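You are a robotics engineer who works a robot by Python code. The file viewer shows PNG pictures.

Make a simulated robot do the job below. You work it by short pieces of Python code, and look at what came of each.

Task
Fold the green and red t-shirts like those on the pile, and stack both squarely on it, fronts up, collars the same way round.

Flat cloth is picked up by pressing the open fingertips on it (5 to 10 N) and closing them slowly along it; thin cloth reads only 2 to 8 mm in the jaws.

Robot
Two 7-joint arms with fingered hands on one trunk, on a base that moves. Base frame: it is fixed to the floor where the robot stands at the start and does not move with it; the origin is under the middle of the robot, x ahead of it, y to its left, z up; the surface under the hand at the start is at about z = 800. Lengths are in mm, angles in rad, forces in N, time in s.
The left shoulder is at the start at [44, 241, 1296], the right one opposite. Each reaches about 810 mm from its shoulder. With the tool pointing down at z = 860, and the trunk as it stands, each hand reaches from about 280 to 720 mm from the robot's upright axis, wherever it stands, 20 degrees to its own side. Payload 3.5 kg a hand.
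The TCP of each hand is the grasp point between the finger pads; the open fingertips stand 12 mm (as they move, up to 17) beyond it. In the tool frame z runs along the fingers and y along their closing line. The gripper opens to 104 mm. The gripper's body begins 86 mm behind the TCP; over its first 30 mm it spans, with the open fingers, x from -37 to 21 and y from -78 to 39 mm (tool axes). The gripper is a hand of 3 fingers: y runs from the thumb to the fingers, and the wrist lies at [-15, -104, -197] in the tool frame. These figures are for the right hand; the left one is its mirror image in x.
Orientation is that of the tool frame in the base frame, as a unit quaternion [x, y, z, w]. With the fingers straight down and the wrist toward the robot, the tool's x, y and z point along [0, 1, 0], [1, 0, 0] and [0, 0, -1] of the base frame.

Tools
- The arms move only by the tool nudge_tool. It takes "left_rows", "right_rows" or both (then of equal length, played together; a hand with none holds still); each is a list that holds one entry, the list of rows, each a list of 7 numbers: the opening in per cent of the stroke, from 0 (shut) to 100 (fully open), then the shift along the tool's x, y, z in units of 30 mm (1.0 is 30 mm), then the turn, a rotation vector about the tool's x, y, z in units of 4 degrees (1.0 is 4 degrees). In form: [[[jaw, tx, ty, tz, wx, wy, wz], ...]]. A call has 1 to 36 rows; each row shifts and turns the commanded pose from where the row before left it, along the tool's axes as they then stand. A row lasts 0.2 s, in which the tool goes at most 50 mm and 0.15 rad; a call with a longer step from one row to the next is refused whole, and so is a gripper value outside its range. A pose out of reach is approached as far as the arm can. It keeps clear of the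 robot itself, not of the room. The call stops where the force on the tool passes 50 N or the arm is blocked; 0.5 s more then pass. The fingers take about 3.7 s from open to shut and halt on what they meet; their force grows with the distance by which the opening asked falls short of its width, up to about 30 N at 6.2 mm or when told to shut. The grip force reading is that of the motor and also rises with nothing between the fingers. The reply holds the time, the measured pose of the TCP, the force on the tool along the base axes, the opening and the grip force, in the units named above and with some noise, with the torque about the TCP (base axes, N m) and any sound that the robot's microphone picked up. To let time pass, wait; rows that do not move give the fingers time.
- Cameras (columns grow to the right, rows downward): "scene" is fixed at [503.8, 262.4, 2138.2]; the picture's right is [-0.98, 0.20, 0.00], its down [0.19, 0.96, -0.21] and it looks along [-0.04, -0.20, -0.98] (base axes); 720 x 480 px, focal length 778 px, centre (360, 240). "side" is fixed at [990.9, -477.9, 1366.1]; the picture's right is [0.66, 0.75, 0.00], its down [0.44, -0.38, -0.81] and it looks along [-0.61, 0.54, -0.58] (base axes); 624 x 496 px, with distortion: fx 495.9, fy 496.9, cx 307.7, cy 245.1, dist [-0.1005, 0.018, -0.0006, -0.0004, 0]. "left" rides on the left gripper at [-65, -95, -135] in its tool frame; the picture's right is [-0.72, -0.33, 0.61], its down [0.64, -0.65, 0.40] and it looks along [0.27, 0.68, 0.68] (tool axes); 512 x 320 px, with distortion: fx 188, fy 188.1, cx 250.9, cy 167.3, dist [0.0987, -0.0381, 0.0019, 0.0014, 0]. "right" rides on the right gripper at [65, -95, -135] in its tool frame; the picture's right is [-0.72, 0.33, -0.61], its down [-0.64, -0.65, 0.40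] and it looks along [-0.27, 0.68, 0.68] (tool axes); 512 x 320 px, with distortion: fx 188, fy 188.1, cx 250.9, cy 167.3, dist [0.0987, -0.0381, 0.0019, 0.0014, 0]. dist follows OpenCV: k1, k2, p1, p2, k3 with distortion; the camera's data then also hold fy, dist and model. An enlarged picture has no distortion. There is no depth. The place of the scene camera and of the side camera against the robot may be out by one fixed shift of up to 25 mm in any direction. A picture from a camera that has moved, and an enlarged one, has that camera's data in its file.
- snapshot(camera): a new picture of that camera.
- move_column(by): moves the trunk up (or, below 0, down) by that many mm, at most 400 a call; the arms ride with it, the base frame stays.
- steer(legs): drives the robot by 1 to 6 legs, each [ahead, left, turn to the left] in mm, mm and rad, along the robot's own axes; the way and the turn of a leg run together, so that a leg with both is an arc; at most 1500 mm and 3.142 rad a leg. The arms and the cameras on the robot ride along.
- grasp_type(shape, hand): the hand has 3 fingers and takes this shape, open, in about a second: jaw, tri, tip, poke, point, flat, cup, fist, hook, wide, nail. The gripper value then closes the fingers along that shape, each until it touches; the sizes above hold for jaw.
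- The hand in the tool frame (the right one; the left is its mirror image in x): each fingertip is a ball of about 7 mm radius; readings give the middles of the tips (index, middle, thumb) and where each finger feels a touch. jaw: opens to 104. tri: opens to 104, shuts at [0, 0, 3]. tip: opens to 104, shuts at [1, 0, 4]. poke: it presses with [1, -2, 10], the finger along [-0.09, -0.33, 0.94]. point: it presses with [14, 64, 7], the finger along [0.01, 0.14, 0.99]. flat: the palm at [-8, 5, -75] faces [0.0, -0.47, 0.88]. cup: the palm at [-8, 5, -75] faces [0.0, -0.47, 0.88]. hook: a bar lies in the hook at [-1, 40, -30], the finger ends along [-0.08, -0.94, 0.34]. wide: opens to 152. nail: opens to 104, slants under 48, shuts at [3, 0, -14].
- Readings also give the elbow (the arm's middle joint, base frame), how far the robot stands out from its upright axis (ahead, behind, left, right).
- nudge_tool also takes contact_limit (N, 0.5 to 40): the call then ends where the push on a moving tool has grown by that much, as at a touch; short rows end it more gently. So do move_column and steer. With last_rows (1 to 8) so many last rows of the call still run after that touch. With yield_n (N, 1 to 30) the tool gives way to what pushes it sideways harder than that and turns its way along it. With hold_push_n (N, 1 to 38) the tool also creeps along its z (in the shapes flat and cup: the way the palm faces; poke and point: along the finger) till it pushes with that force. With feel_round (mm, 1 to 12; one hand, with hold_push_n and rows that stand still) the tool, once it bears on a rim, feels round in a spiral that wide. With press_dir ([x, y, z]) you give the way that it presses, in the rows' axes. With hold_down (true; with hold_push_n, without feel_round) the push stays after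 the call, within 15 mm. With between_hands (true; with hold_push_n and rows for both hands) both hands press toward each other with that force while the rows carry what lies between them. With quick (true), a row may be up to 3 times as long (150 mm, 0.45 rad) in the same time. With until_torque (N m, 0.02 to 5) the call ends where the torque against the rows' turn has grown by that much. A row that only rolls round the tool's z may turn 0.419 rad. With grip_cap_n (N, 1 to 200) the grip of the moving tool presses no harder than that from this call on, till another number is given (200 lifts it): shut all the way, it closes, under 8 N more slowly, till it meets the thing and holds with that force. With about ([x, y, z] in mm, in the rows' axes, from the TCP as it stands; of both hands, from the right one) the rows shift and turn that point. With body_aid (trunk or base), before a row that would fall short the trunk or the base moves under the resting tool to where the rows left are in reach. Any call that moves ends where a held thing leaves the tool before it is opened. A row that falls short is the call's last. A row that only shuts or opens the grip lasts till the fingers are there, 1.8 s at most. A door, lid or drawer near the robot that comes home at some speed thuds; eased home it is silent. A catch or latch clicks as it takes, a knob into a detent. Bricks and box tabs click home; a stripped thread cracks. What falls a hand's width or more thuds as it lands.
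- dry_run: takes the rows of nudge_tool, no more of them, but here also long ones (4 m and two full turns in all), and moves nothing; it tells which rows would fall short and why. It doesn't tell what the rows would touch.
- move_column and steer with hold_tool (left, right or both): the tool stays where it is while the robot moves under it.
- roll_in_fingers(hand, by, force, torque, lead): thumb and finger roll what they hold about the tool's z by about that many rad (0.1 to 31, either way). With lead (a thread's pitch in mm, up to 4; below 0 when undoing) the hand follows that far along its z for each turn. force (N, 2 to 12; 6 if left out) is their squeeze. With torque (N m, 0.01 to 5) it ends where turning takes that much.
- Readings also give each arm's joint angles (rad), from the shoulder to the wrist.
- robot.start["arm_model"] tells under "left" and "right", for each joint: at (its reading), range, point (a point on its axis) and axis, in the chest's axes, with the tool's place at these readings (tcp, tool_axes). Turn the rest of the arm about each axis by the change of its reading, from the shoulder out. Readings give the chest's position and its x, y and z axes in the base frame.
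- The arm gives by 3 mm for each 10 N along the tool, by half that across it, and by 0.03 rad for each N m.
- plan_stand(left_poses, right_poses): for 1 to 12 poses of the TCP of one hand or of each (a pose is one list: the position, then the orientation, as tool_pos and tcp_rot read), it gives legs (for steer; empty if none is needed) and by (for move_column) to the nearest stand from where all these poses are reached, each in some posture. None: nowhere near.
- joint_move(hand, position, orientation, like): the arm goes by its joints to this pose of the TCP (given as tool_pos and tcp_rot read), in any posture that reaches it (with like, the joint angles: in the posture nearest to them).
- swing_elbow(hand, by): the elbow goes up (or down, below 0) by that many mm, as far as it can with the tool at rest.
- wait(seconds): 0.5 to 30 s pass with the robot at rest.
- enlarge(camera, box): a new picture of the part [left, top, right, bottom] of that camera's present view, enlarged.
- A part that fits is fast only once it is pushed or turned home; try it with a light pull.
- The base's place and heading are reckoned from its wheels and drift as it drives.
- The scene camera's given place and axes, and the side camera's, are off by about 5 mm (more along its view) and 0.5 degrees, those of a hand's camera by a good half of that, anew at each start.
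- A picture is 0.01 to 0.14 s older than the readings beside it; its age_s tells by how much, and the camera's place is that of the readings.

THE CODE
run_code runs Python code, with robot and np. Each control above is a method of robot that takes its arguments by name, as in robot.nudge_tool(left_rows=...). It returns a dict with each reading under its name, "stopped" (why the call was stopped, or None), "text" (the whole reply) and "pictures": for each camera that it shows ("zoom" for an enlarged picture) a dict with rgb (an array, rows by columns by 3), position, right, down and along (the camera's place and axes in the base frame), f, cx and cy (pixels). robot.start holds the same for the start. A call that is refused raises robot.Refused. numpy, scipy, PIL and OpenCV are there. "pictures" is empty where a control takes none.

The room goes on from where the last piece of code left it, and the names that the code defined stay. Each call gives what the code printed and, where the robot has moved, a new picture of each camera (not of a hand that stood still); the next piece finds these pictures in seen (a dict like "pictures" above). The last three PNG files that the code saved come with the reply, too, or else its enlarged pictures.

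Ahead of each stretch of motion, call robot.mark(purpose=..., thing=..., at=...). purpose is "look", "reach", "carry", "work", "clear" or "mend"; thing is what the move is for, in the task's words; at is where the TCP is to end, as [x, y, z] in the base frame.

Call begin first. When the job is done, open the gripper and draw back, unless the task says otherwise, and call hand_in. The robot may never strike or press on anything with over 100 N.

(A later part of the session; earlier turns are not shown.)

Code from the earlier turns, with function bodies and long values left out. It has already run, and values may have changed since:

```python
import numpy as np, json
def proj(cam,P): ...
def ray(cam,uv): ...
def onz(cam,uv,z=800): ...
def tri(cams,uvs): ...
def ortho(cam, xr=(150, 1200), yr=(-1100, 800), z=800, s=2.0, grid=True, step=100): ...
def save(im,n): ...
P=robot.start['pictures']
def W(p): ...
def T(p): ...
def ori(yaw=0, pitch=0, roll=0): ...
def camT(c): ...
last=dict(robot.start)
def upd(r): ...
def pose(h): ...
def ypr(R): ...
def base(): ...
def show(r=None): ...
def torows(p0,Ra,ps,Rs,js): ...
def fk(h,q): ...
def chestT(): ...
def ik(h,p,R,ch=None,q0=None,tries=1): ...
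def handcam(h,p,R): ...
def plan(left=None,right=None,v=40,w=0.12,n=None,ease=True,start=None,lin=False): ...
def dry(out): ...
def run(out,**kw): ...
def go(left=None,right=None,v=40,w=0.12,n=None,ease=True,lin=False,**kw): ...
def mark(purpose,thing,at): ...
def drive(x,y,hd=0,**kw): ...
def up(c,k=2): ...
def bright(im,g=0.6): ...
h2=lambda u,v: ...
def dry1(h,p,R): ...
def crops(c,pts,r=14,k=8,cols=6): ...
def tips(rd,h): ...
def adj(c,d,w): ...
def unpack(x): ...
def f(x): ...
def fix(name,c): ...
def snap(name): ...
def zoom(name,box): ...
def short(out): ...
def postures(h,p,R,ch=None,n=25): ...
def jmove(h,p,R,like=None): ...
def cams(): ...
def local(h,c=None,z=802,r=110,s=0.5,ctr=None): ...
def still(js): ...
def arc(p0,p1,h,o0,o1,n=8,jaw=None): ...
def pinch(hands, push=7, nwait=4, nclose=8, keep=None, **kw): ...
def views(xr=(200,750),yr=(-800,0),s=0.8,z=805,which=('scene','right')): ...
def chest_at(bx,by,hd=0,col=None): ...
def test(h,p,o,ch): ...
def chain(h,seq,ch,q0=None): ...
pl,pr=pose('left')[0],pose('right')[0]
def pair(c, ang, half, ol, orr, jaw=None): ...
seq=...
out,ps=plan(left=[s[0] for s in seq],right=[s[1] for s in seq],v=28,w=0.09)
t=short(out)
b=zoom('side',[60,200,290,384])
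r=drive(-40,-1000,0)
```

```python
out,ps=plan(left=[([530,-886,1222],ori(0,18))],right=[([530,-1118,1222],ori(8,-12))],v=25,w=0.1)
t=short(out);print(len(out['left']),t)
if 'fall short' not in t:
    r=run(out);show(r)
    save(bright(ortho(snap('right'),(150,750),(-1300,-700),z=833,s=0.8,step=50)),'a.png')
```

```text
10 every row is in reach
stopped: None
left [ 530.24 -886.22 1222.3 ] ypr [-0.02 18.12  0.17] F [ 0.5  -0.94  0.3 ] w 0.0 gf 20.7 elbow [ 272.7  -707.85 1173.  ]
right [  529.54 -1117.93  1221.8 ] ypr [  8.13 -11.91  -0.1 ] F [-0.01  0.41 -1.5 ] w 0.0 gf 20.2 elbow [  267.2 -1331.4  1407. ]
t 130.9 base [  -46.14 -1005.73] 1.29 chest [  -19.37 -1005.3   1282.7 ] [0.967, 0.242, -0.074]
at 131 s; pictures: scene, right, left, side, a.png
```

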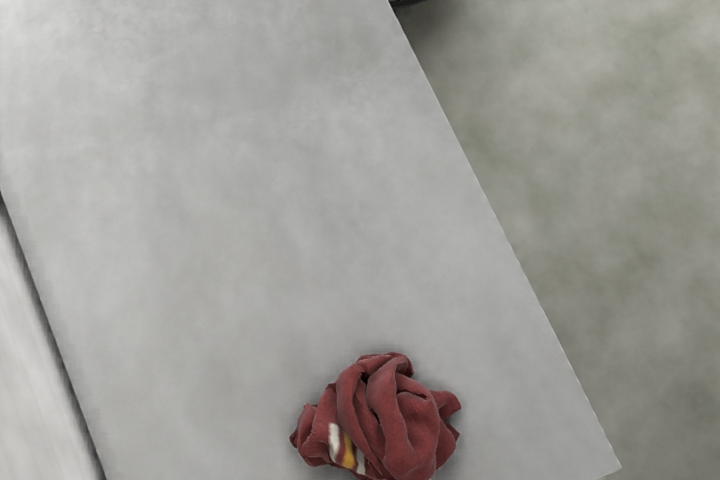

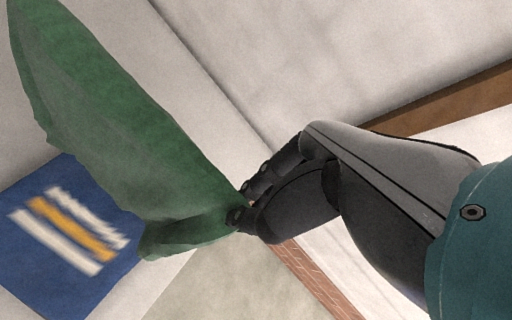

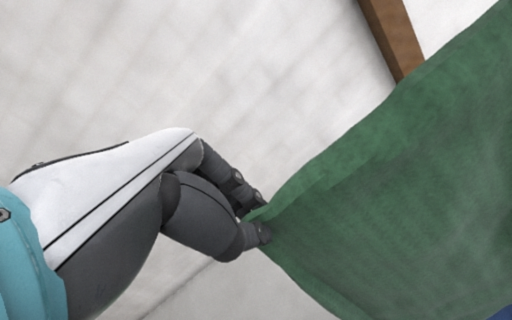

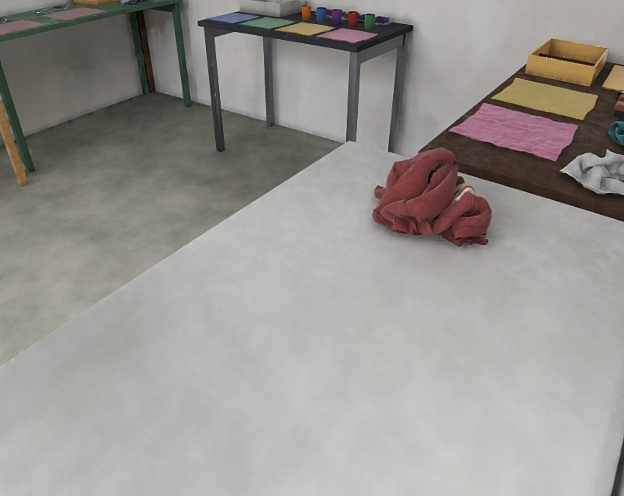

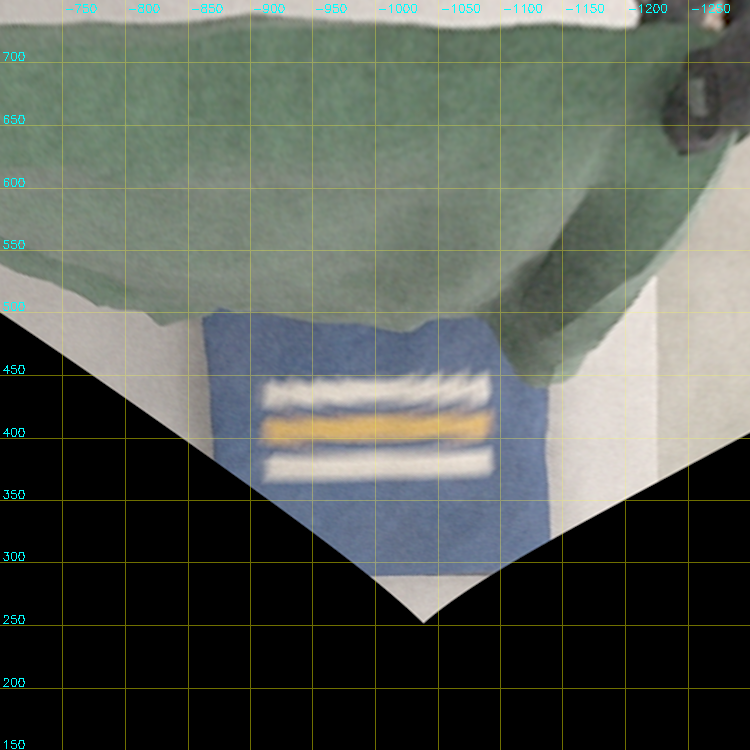

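```python
SC,SD=fix('scene',P['scene']),fix('side',P['side'])
def onplane(cam,uv,p0,n):
    d=ray(cam,np.array(uv,float));n=np.array(n,float);return cam['position']+d*((np.array(p0)-cam['position'])@n/(d@n))
n=[np.cos(np.radians(-45)),np.sin(np.radians(-45)),0]
for nm,uv in dict(collarL=(168,358),collarR=(45,368),shoulder=(211,333),hem=(229,308),hem2=(214,322),top=(168,62)).items(): print(nm,onplane(SD,uv,[468,-396,1225],n))
for a,b in [((273,105),(229,308)),((294,93),(229,308)),((257,86),(211,333)),((273,105),(214,322))]: print(tri([SC,SD],[a,b]))
a=zoom('right',[0,80,260,280]);save(bright(up(a),0.6),'a.png')
```

```text
collarL [ 439.58 -424.42  841.05]
collarR [ 322.59 -541.41  845.56]
shoulder [ 484.4  -379.6   880.39]
hem [ 504.05 -359.95  921.85]
hem2 [ 488.74 -375.26  899.91]
top [ 482.92 -381.08 1233.79]
(array([ 493.95, -351.63,  910.26]), [np.float64(0.6609879624412369), np.float64(0.6609879624412324)])
(array([ 467.7 , -349.9 ,  900.51]), [np.float64(18.322600250292727), np.float64(18.322600250292616)])
(array([ 504.75, -395.88,  906.19]), [np.float64(0.11144566577938403), np.float64(0.11144566577947954)])
(array([ 486.88, -365.35,  889.02]), [np.float64(6.917788542868033), np.float64(6.9177885428680765)])
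at 132 s; pictures: a.png
```

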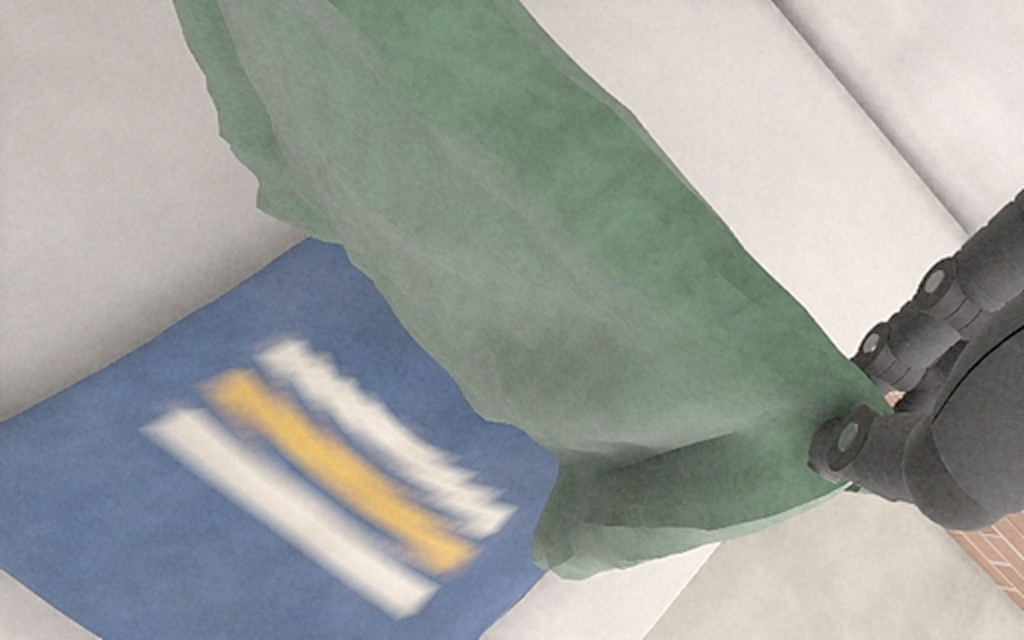

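```python
def lay(x,z,pit,yc0=-1005,x0=300,ang=1.3,half=116):
    return pair([x,yc0+(x-x0)*np.tan(np.radians(ang)),z],ang,half,(-2,pit),(8,pit))
seq=[lay(640,1212,18),lay(700,1185,24),lay(698,1152,24),lay(640,1139,22),lay(590,1116,20),lay(530,1066,20)]
seq2=[lay(460,997,26),lay(390,925,33),lay(340,876,40),lay(300,852,45)]
out,ps=plan(left=[s[0] for s in seq+seq2],right=[s[1] for s in seq+seq2],v=35,w=0.14);print(len(out['left']),short(out))
out,ps=plan(left=[s[0] for s in seq],right=[s[1] for s in seq],v=18,w=0.08)
t=short(out);print(len(out['left']),t)
if 'fall short' not in t:
    r=run(out);show(r)
```

```text
24 every row is in reach
25 every row is in reach
stopped: None
left [ 526.37 -883.9  1065.7 ] ypr [-0.51 19.98 -0.21] F [ 0.94 -0.83  0.8 ] w 0.0 gf 20.3 elbow [ 204.89 -676.92 1081.  ]
right [  532.18 -1115.35  1065.9 ] ypr [ 9.17 19.93  0.09] F [-0.01  0.41 -0.1 ] w 0.0 gf 20.1 elbow [  265.56 -1396.68  1314.  ]
t 137.7 base [  -46.14 -1005.73] 1.29 chest [  -19.47 -1005.28  1283.4 ] [0.967, 0.242, -0.074]
at 138 s; pictures: scene, right, left, side
```

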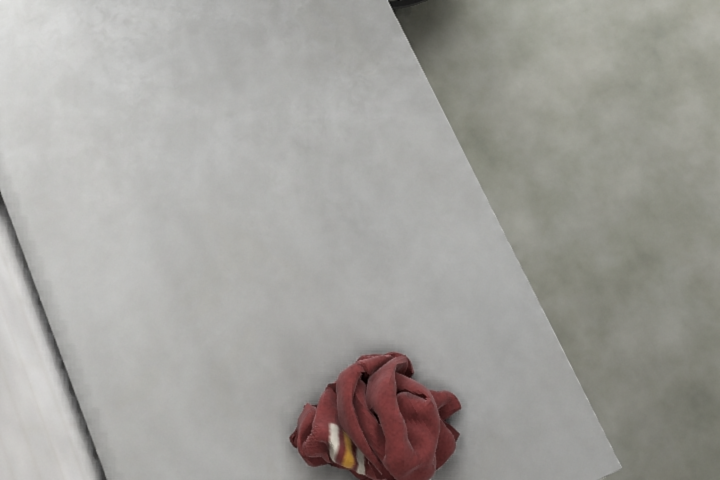

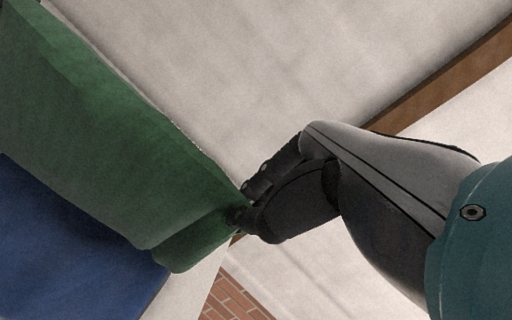

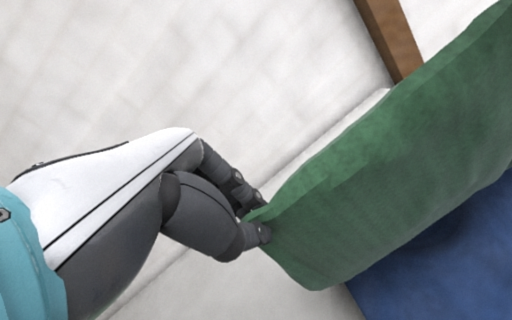

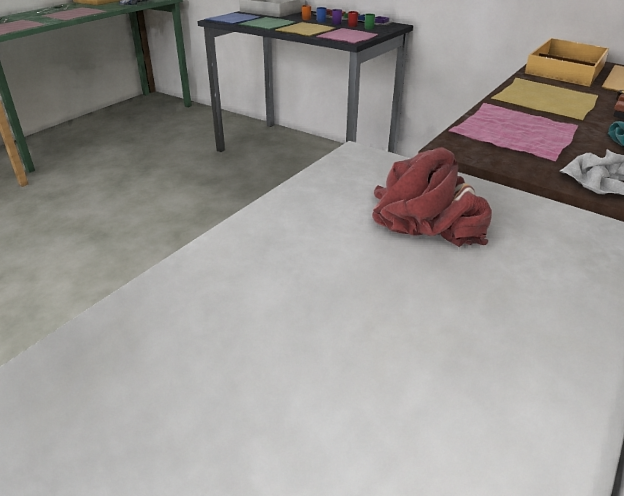

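```python
save(np.hstack([bright(ortho(snap(h),(350,800),(-1250,-750),z=835,s=0.9,step=50)) for h in('left','right')]),'a.png')
a=zoom('right',[40,170,260,307]);b=zoom('left',[250,170,490,320]);save(bright(np.vstack([up(a),up(b)]),0.55),'b.png')
```

```text
at 138 s; pictures: a.png, b.png
```

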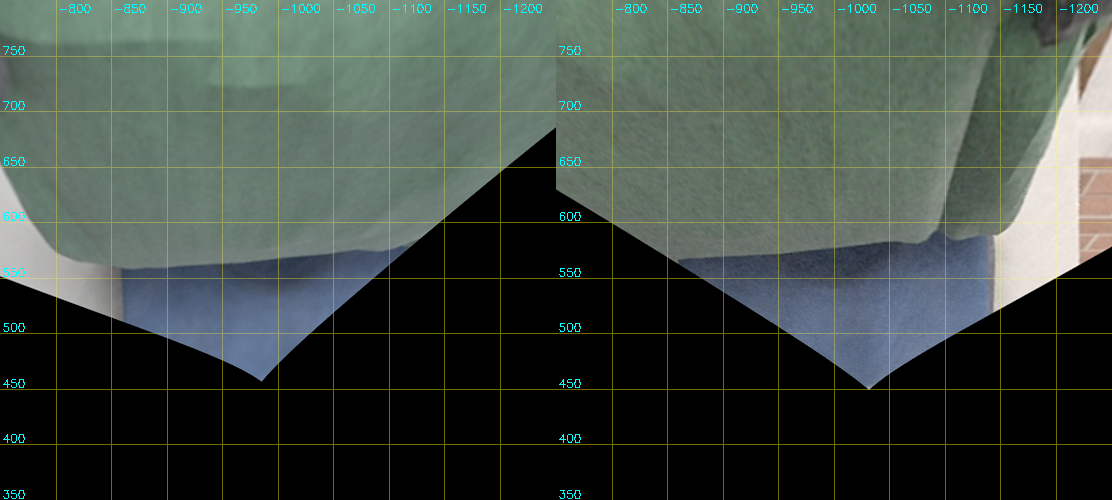

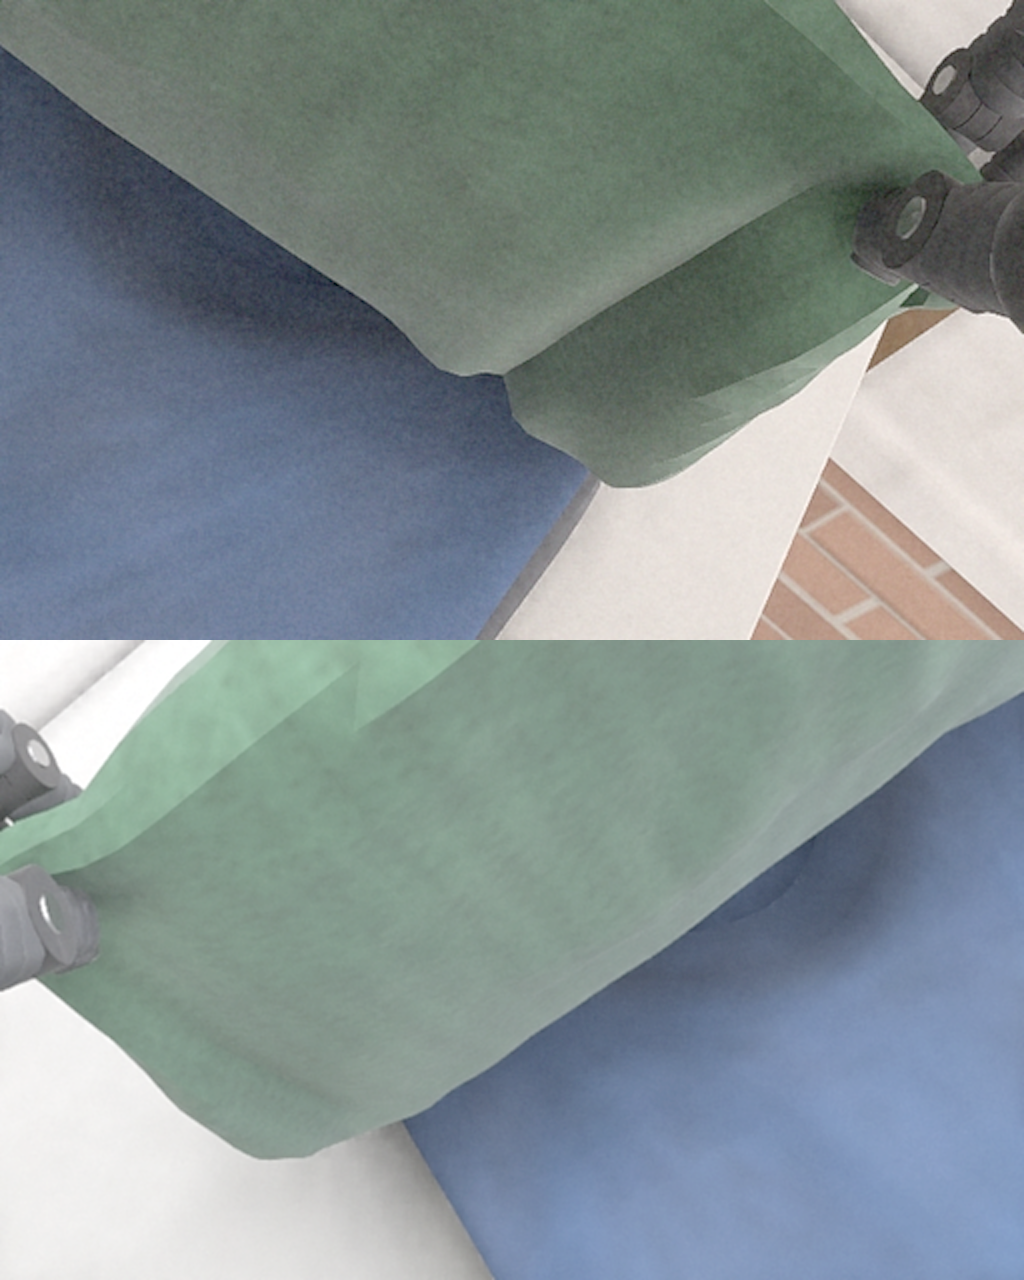

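```python
seq2=[lay(460,997,26,-1006),lay(390,925,33,-1006),lay(340,877,40,-1006),lay(302,854,45,-1006)]
out,ps=plan(left=[s[0] for s in seq2],right=[s[1] for s in seq2],v=18,w=0.08)
t=short(out);print(len(out['left']),t)
if 'fall short' not in t:
    r=run(out);show(r)
```

```text
20 every row is in reach
stopped: None
left [ 300.35 -889.73  859.3 ] ypr [-0.84 45.43 -0.04] F [ 4.62 -0.44 12.  ] w 0.0 gf 19.8 elbow [ -28.87 -631.52 1011.  ]
right [  305.05 -1121.55   857.7 ] ypr [ 8.5  45.49  0.57] F [ 1.14 -1.29  9.4 ] w 0.0 gf 19.8 elbow [  153.81 -1400.81  1069.  ]
t 142.8 base [  -46.14 -1005.73] 1.41 chest [  -19.98 -1005.26  1283.4 ] [0.968, 0.242, -0.074]
at 143 s; pictures: scene, right, left, side
```

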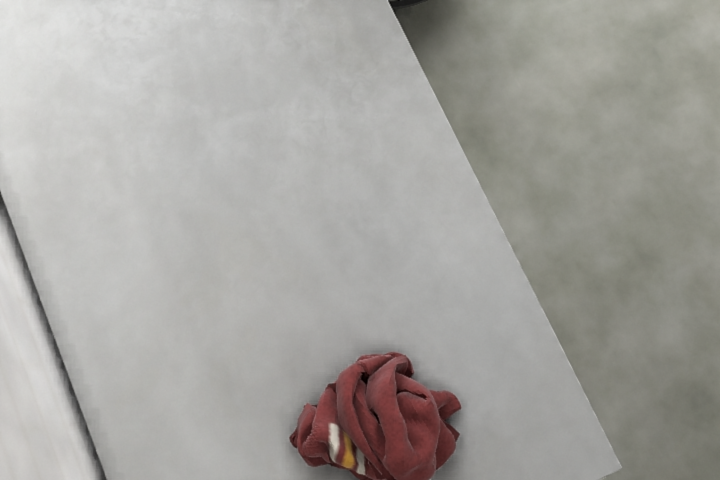

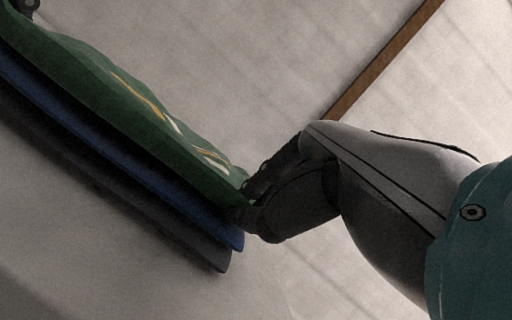

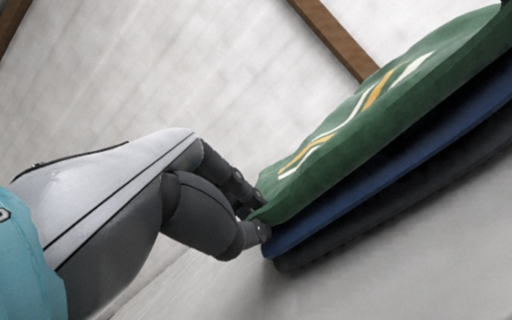

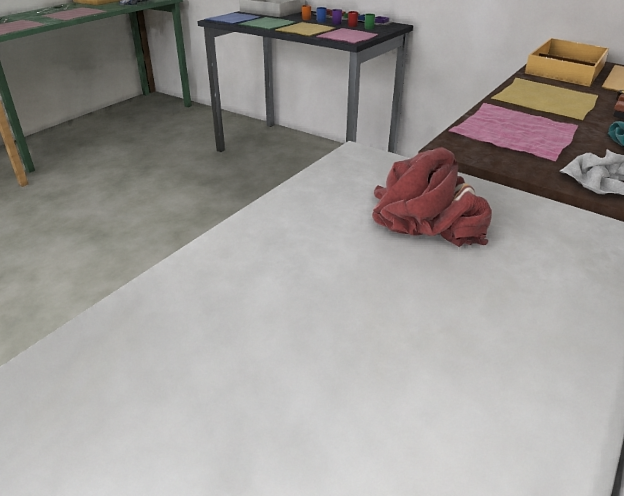

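```python
mark('clear','green t-shirt',[230,-890,900])
pl,Rl=pose('left');pr,Rr=pose('right')
def rel(h,steps):
    p,R=pose(h);L=[]
    for d,dy,j in steps: L.append((p+np.array(d,float)+R[:,1]*dy,R,j))
    return L
st=[([0,0,9],0,0),([-1,0,10],5,12),([-3,0,11],10,24),([-22,0,11],11,26),([-55,0,18],11,30)]
out,ps=plan(left=rel('left',st),right=rel('right',st),v=8)
t=short(out);print(len(out['left']),t)
if 'fall short' not in t:
    r=run(out);show(r)
```

```text
11 every row is in reach
stopped: None
left [ 251.24 -889.55  881.6 ] ypr [-1.04 44.7  -0.05] F [ 1.75 -1.32  1.7 ] w 29.2 gf 0.2 elbow [ -56.55 -617.99 1021.  ]
right [  256.65 -1121.02   880.9 ] ypr [ 8.92 44.94  0.33] F [-2.18 -0.12  2.2 ] w 30.1 gf 0.2 elbow [  122.8  -1415.25  1059.  ]
t 145.4 base [  -46.14 -1005.73] 1.41 chest [  -19.71 -1005.43  1282.8 ] [0.967, 0.242, -0.074]
at 145 s; pictures: scene, right, left, side
```

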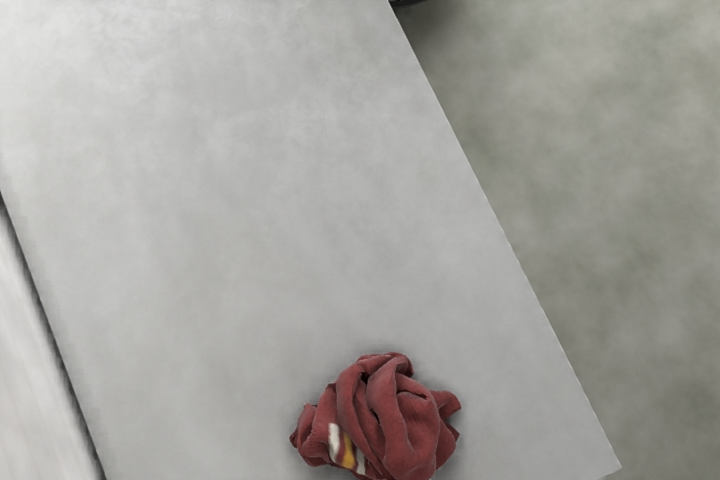

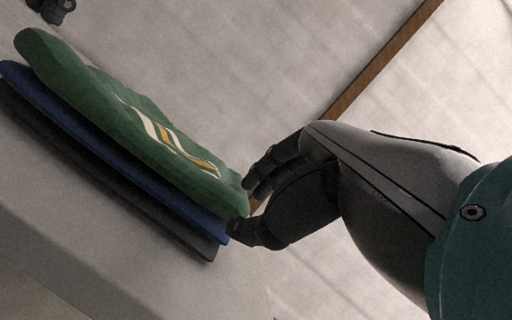

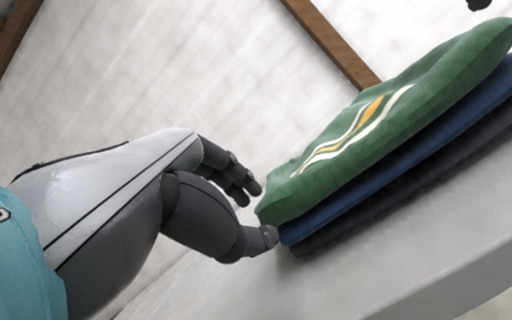

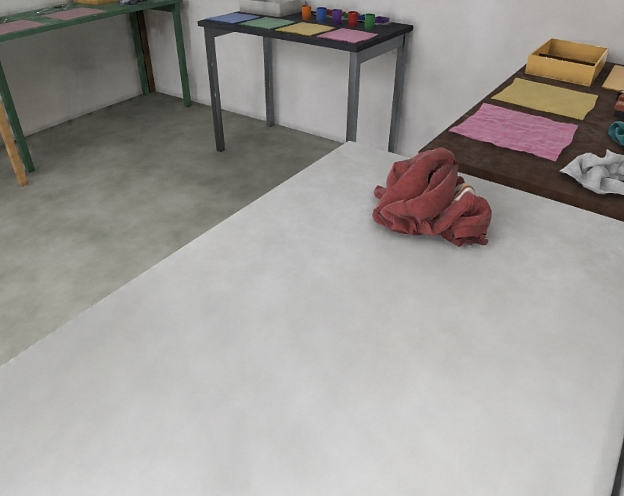

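```python
out,ps=plan(left=[([275,-865,940],ori(0,28),45),([400,-810,1060],ori(0,0),60)],right=[([280,-1145,940],ori(6,28),45),([400,-1190,1060],ori(0,0),60)],v=36,w=0.12)
t=short(out);print(len(out['left']),t)
if 'fall short' not in t:
    r=run(out);show(r)
    G1=dict(left=snap('left'),right=snap('right'))
    save(np.hstack([bright(ortho(G1[h],(200,750),(-1250,-750),z=850,s=0.8,step=50)) for h in('left','right')]),'a.png')
```

```text
10 left hand would fall short: row 3, 4, 5, 6, 7, 8, 9, 10 (row 3: the arm would meet the robot's body; short by 16.0 mm and 0.07 rad; another posture of the arm reaches the last pose; with body_aid the robot looks for a place from w | right hand would fall short: row 5, 6, 7, 8, 9, 10 (row 5: joint 4 at its end (1 is at the shoulder); short by 27.0 mm and 0.087 rad; another posture of the arm reaches the last pose; with body_aid the robot looks for a place from
at 145 s; pictures: scene, side
```

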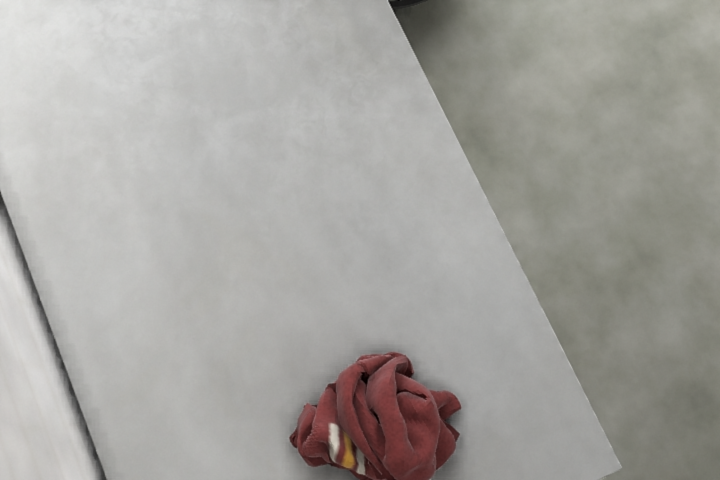

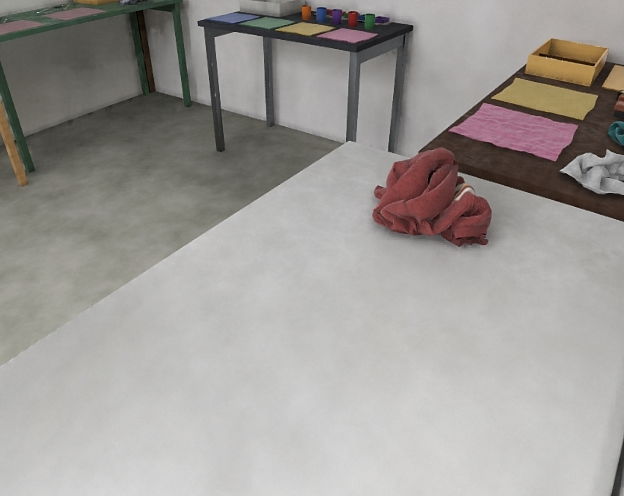

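```python
for wl,wr in [([([275,-888,912],ori(0,38),40),([345,-865,950],ori(0,20),50),([420,-810,1060],ori(0,0),60)],[([280,-1123,912],ori(8,38),40),([350,-1145,950],ori(5,20),50),([420,-1190,1060],ori(0,0),60)]),
              ([([290,-888,912],ori(0,40),40),([380,-865,945],ori(0,22),50),([440,-810,1060],ori(0,0),60)],[([295,-1123,912],ori(8,40),40),([385,-1145,945],ori(5,22),50),([440,-1190,1060],ori(0,0),60)])]:
    out,ps=plan(left=wl,right=wr,v=36,w=0.12)
    t=short(out);print(len(out['left']),t)
    if 'fall short' not in t:
        r=run(out);show(r)
        G1=dict(left=snap('left'),right=snap('right'))
        save(np.hstack([bright(ortho(G1[h],(200,750),(-1250,-750),z=850,s=0.8,step=50)) for h in('left','right')]),'a.png');break
```

```text
10 every row is in reach
stopped: None
left [ 419.64 -808.85 1060.8 ] ypr [ 0.32  0.16 -0.02] F [-0.12 -0.08 -0.3 ] w 62.6 gf 0.0 elbow [ 175.68 -634.31 1075.  ]
right [  420.47 -1189.56  1061.1 ] ypr [ 0.32 -0.2  -0.3 ] F [ 0.54 -0.33 -0.3 ] w 62.4 gf 0.1 elbow [  211.54 -1462.27  1235.  ]
t 147.9 base [  -46.14 -1005.73] 1.29 chest [  -19.57 -1005.26  1282.6 ] [0.967, 0.242, -0.074]
at 148 s; pictures: scene, right, left, side, a.png
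```

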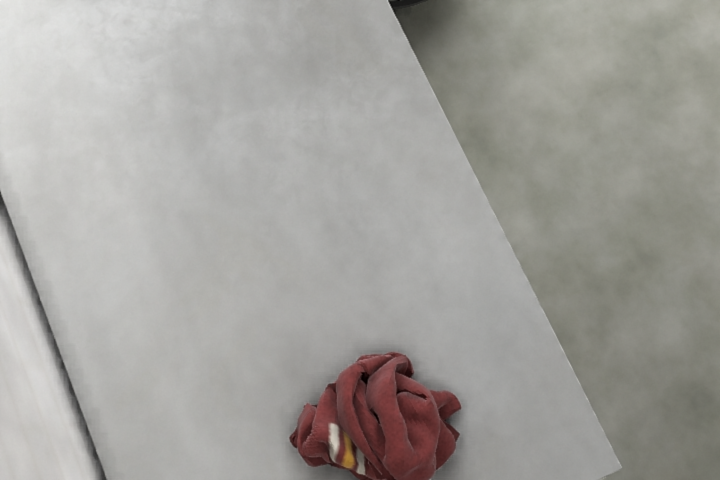

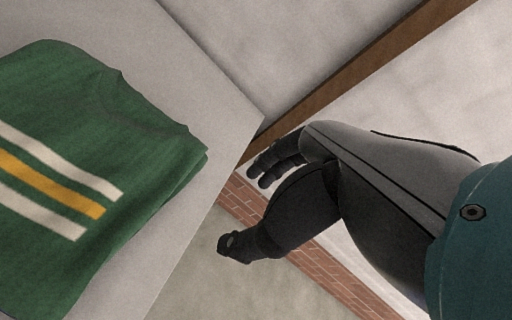

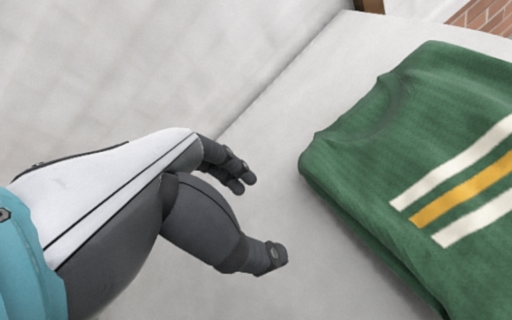

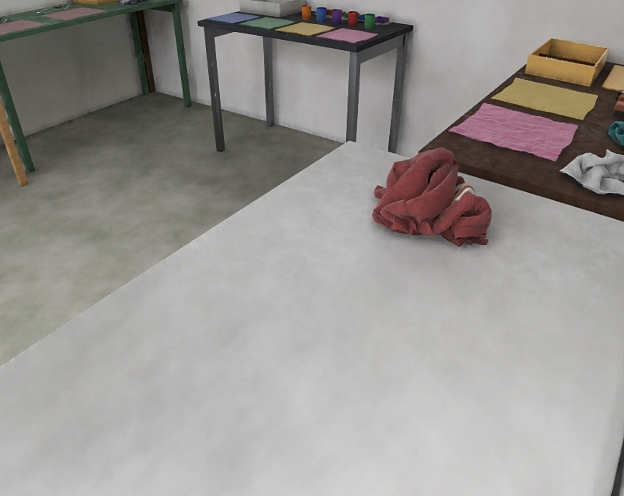

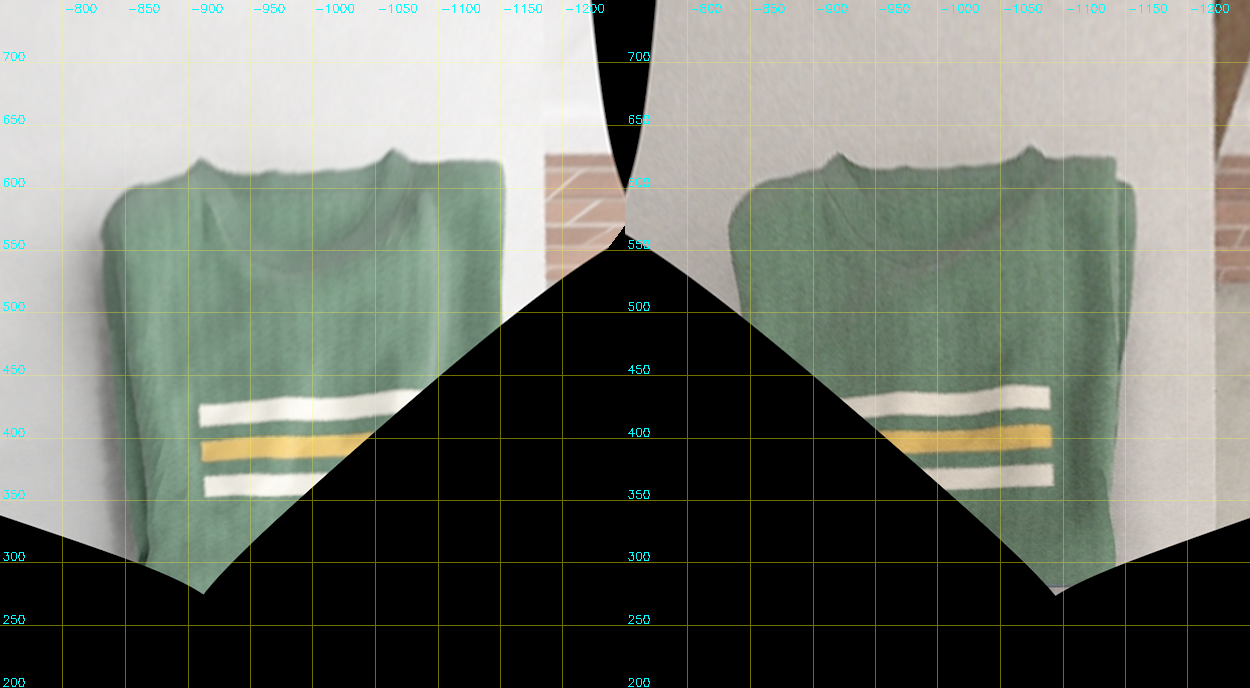

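```python
ga=zoom('left',[280,90,480,320]);gb=zoom('right',[20,100,230,320])
print(ga['rgb'].shape,gb['rgb'].shape)
gc=zoom('left',[280,30,480,200]);gd=zoom('right',[10,20,230,190])
save(bright(np.hstack([up(ga,2),up(gb,2)]) if ga['rgb'].shape[0]==gb['rgb'].shape[0] else up(ga,2),0.6),'a.png')
save(bright(np.hstack([up(gc,1.6),up(gd,1.6)]) if gc['rgb'].shape[0]==gd['rgb'].shape[0] else up(gd,2),0.6),'b.png')
for n,a,b in [('collarL',(315,133),(119,70)),('collarR',(377,76),(187,125)),('print TL',(390,204),None),('print TR',None,(124,195)),('shoulderR',(429,41),(207,148))]:
    if a and b: print(n,tri([G1['left'],G1['right']],[a,b]))
```

```text
(320, 512, 3) (320, 512, 3)
collarL (array([ 635.95, -911.66,  835.81]), [np.float64(2.4020675369927313), np.float64(2.40206753699245)])
collarR (array([  647.  , -1072.44,   834.65]), [np.float64(1.2871859554193434), np.float64(1.2871859554192846)])
shoulderR (array([  607.38, -1139.77,   863.44]), [np.float64(2.230475187393725), np.float64(2.2304751873940707)])
at 148 s; pictures: b.png
```

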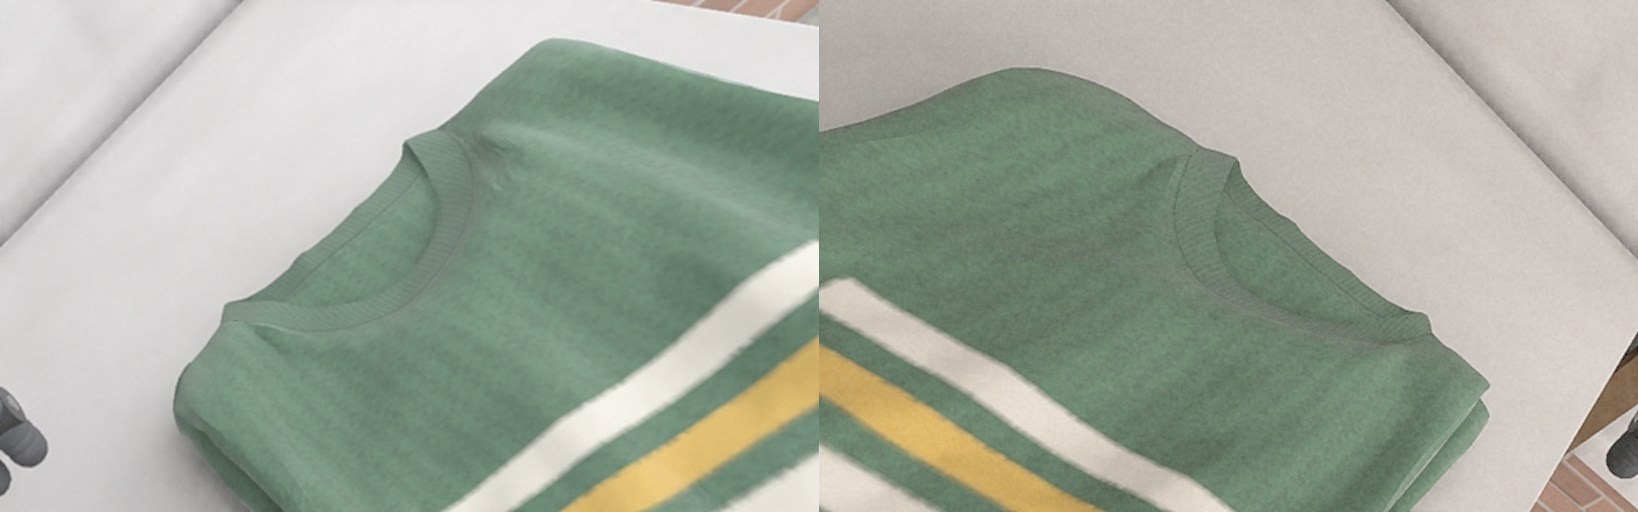

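```python
save(bright(up(ga,2),0.5),'s1.png');save(bright(up(gb,2),0.5),'s2.png')
```

```text
at 148 s; pictures: s1.png, s2.png
```

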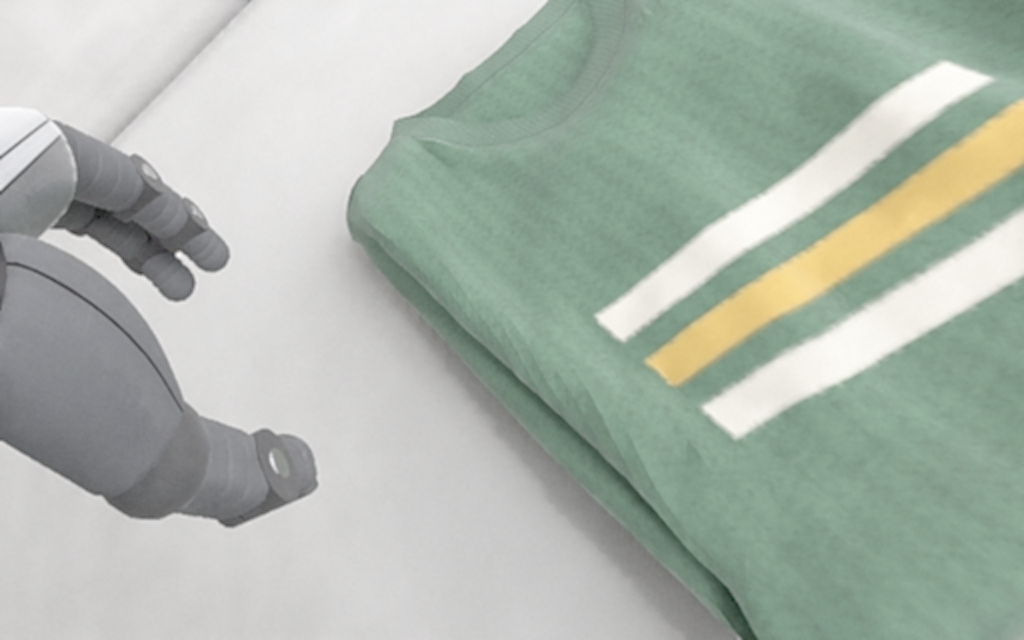

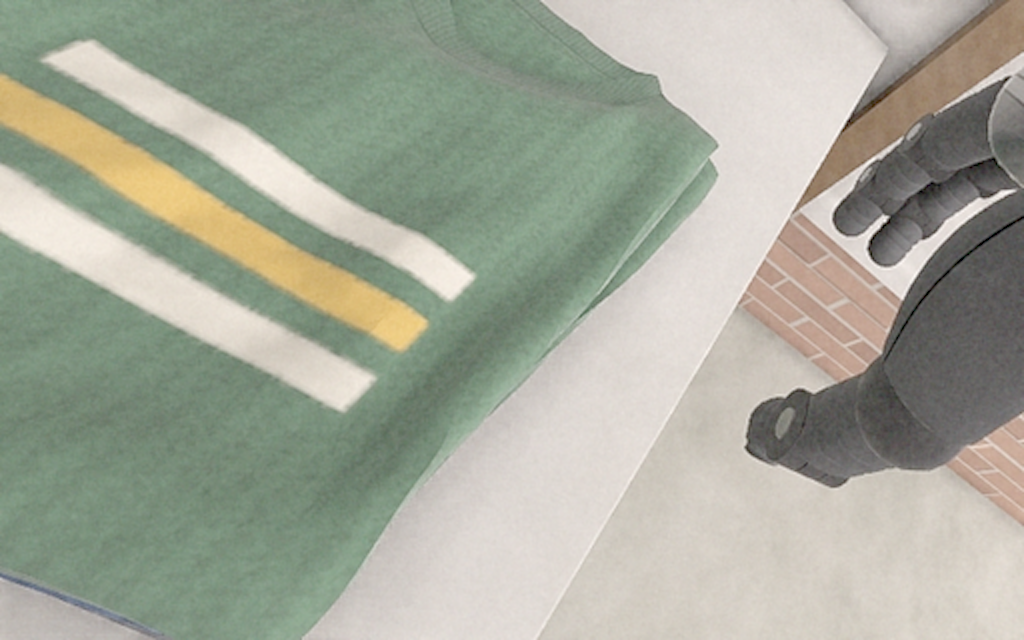

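```python
mark('work','green t-shirt: pat the sides square',[540,-858,850])
Lw=[([520,-803,900],ori(2,0),72),([535,-806,836],ori(4,0),72),([535,-845,836],ori(3,0),72),([535,-861,853],ori(2,0),72)]
Rw=[([525,-1193,900],ori(0,0),72),([545,-1190,836],ori(0,0),72),([545,-1155,836],ori(1,0),72),([545,-1144,853],ori(1,0),72)]
out,ps=plan(left=Lw[:2],right=Rw[:2],v=32)
t=short(out);print(len(out['left']),t)
if 'fall short' not in t:
    r=run(out);show(r)
    r=go(left=Lw[2:],right=Rw[2:],v=8);show(r)
```

```text
11 every row is in reach
stopped: None
left [ 535.42 -806.36  835.5 ] ypr [ 3.92  0.16 -0.02] F [-0.17  0.14  0.4 ] w 76.6 gf 0.1 elbow [ 172.16 -689.93 1046.  ]
right [  545.97 -1189.92   835.2 ] ypr [-0.09  0.14 -0.18] F [ 0.31  0.44 -0.1 ] w 75.6 gf 0.0 elbow [  241.99 -1369.73  1139.  ]
t 150.6 base [  -46.14 -1005.73] 1.29 chest [  -19.37 -1005.3   1282.1 ] [0.967, 0.242, -0.075]
stopped: None
left [ 535.13 -860.46  853.4 ] ypr [ 2.2  -0.16  0.02] F [0.32 2.29 1.1 ] w 66.6 gf 2.4 elbow [ 182.92 -719.07 1047.  ]
right [  545.35 -1143.41   853.5 ] ypr [0.89 0.27 0.21] F [-0.16 -0.68 -1.2 ] w 76.0 gf 0.0 elbow [  252.01 -1348.43  1138.  ]
t 153.1 base [  -46.14 -1005.73] 1.41 chest [  -19.42 -1005.08  1282.1 ] [0.967, 0.242, -0.074]
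at 153 s; pictures: scene, right, left, side
```

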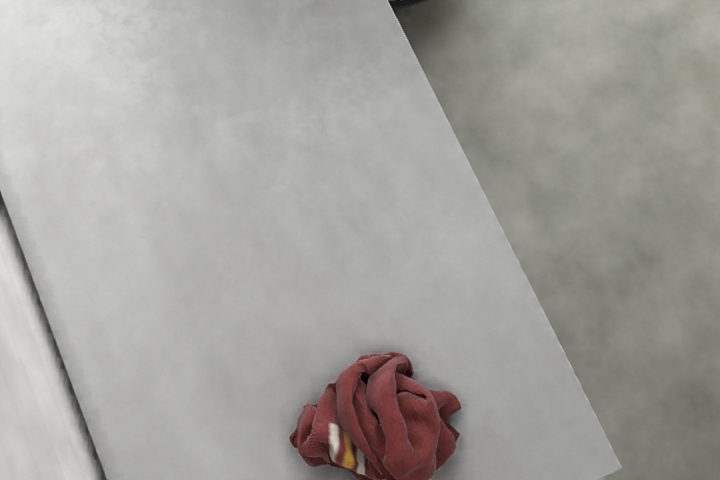

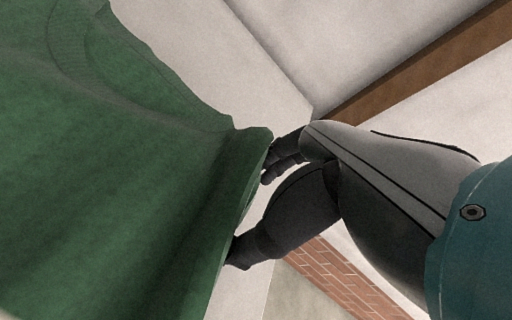

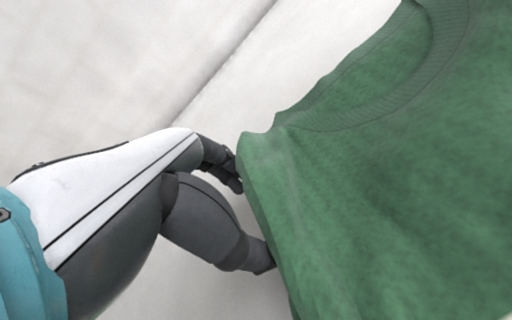

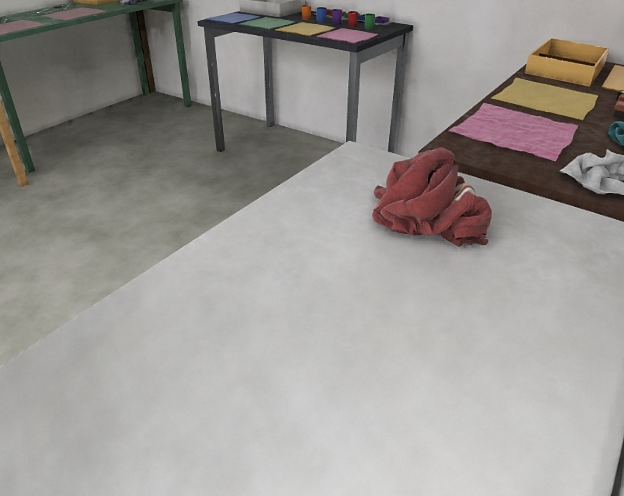

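```python
mark('clear','green t-shirt',[420,-810,1060])
out,ps=plan(left=[([535,-825,856],ori(2,0),72),([520,-805,900],ori(1,0),68),([420,-810,1060],ori(0,0),60)],right=[([545,-1178,856],ori(0,0),72),([525,-1195,900],ori(0,0),68),([420,-1190,1060],ori(0,0),60)],v=28)
r=run(out);show(r)
G2=dict(left=snap('left'),right=snap('right'))
save(np.hstack([bright(ortho(G2[h],(200,750),(-1250,-750),z=850,s=0.8,step=50)) for h in('left','right')]),'g2.png')
```

```text
stopped: None
left [ 419.07 -809.54 1059.6 ] ypr [-0.09  0.18  0.14] F [ 0.   0.  -0.1] w 63.6 gf 0.0 elbow [ 174.7  -634.08 1074.  ]
right [  420.15 -1190.52  1060.4 ] ypr [ 0.07 -0.18 -0.14] F [ 0.5  -0.52 -0.9 ] w 63.7 gf 0.1 elbow [  210.34 -1463.02  1232.  ]
t 156.0 base [  -46.14 -1005.73] 1.29 chest [  -19.47 -1005.28  1282.7 ] [0.967, 0.242, -0.074]
at 156 s; pictures: scene, right, left, side, g2.png
```

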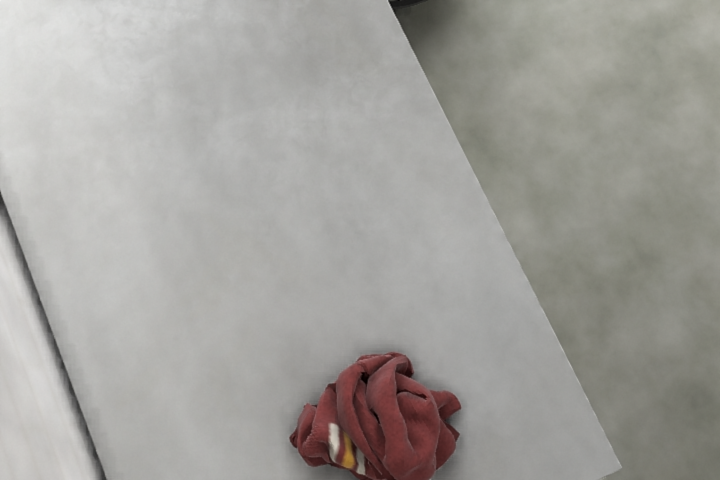

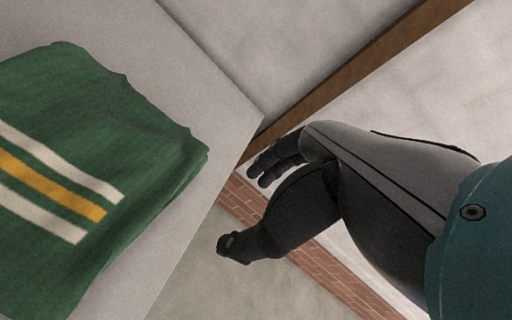

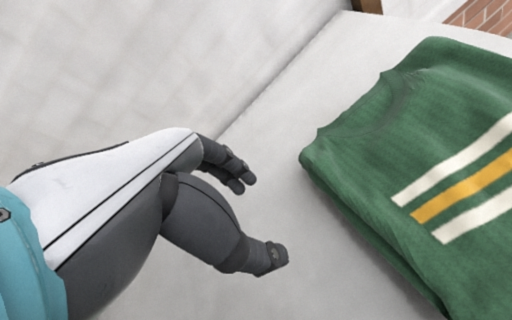

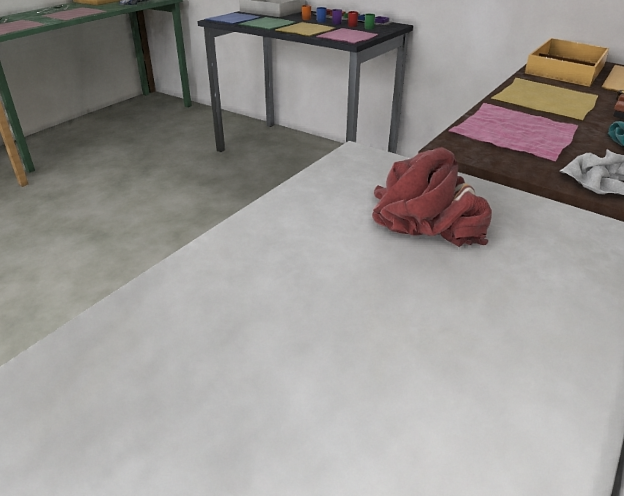

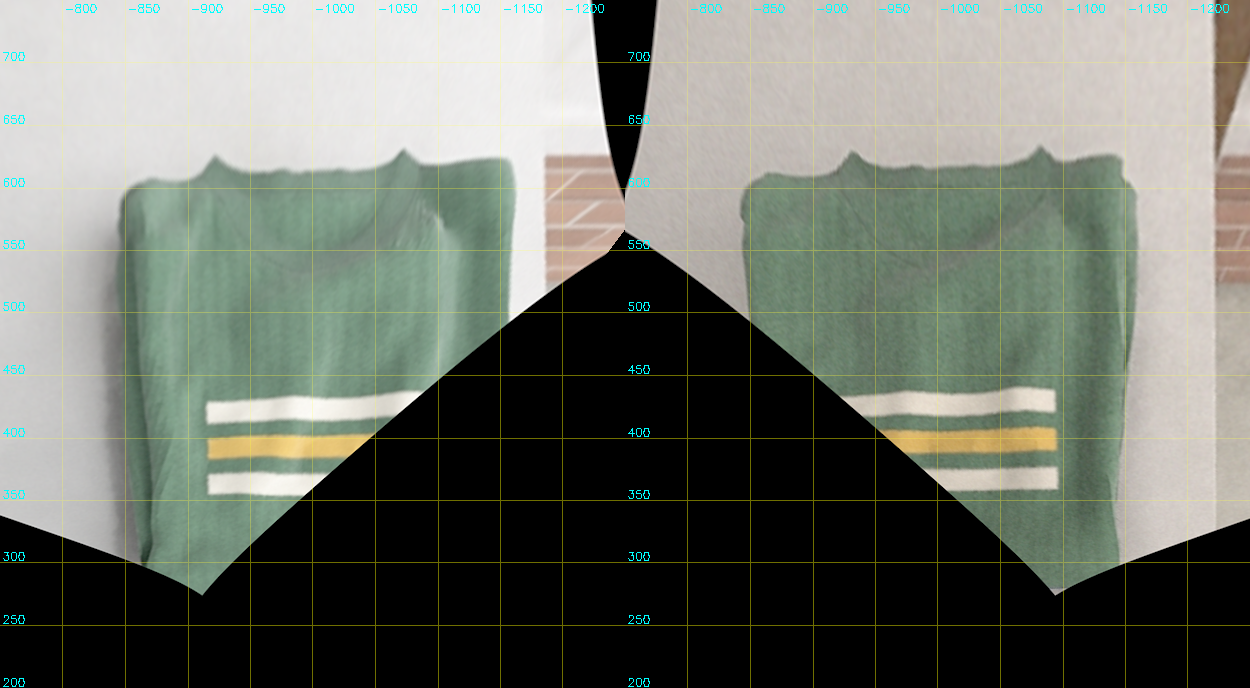

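```python
r1=zoom('scene',[280,395,400,475]);r2=zoom('scene',[365,345,485,425]);r3=zoom('scene',[365,400,485,480])
r4=zoom('side',[415,175,505,255]);r5=zoom('side',[365,160,465,245])
save(bright(np.vstack([r1['rgb'],r2['rgb']]),0.65),'h1.png');save(bright(up(r4,1.6),0.65),'h2.png');save(bright(up(r5,1.6),0.65),'h3.png')
```

```text
at 156 s; pictures: h1.png, h2.png, h3.png
```

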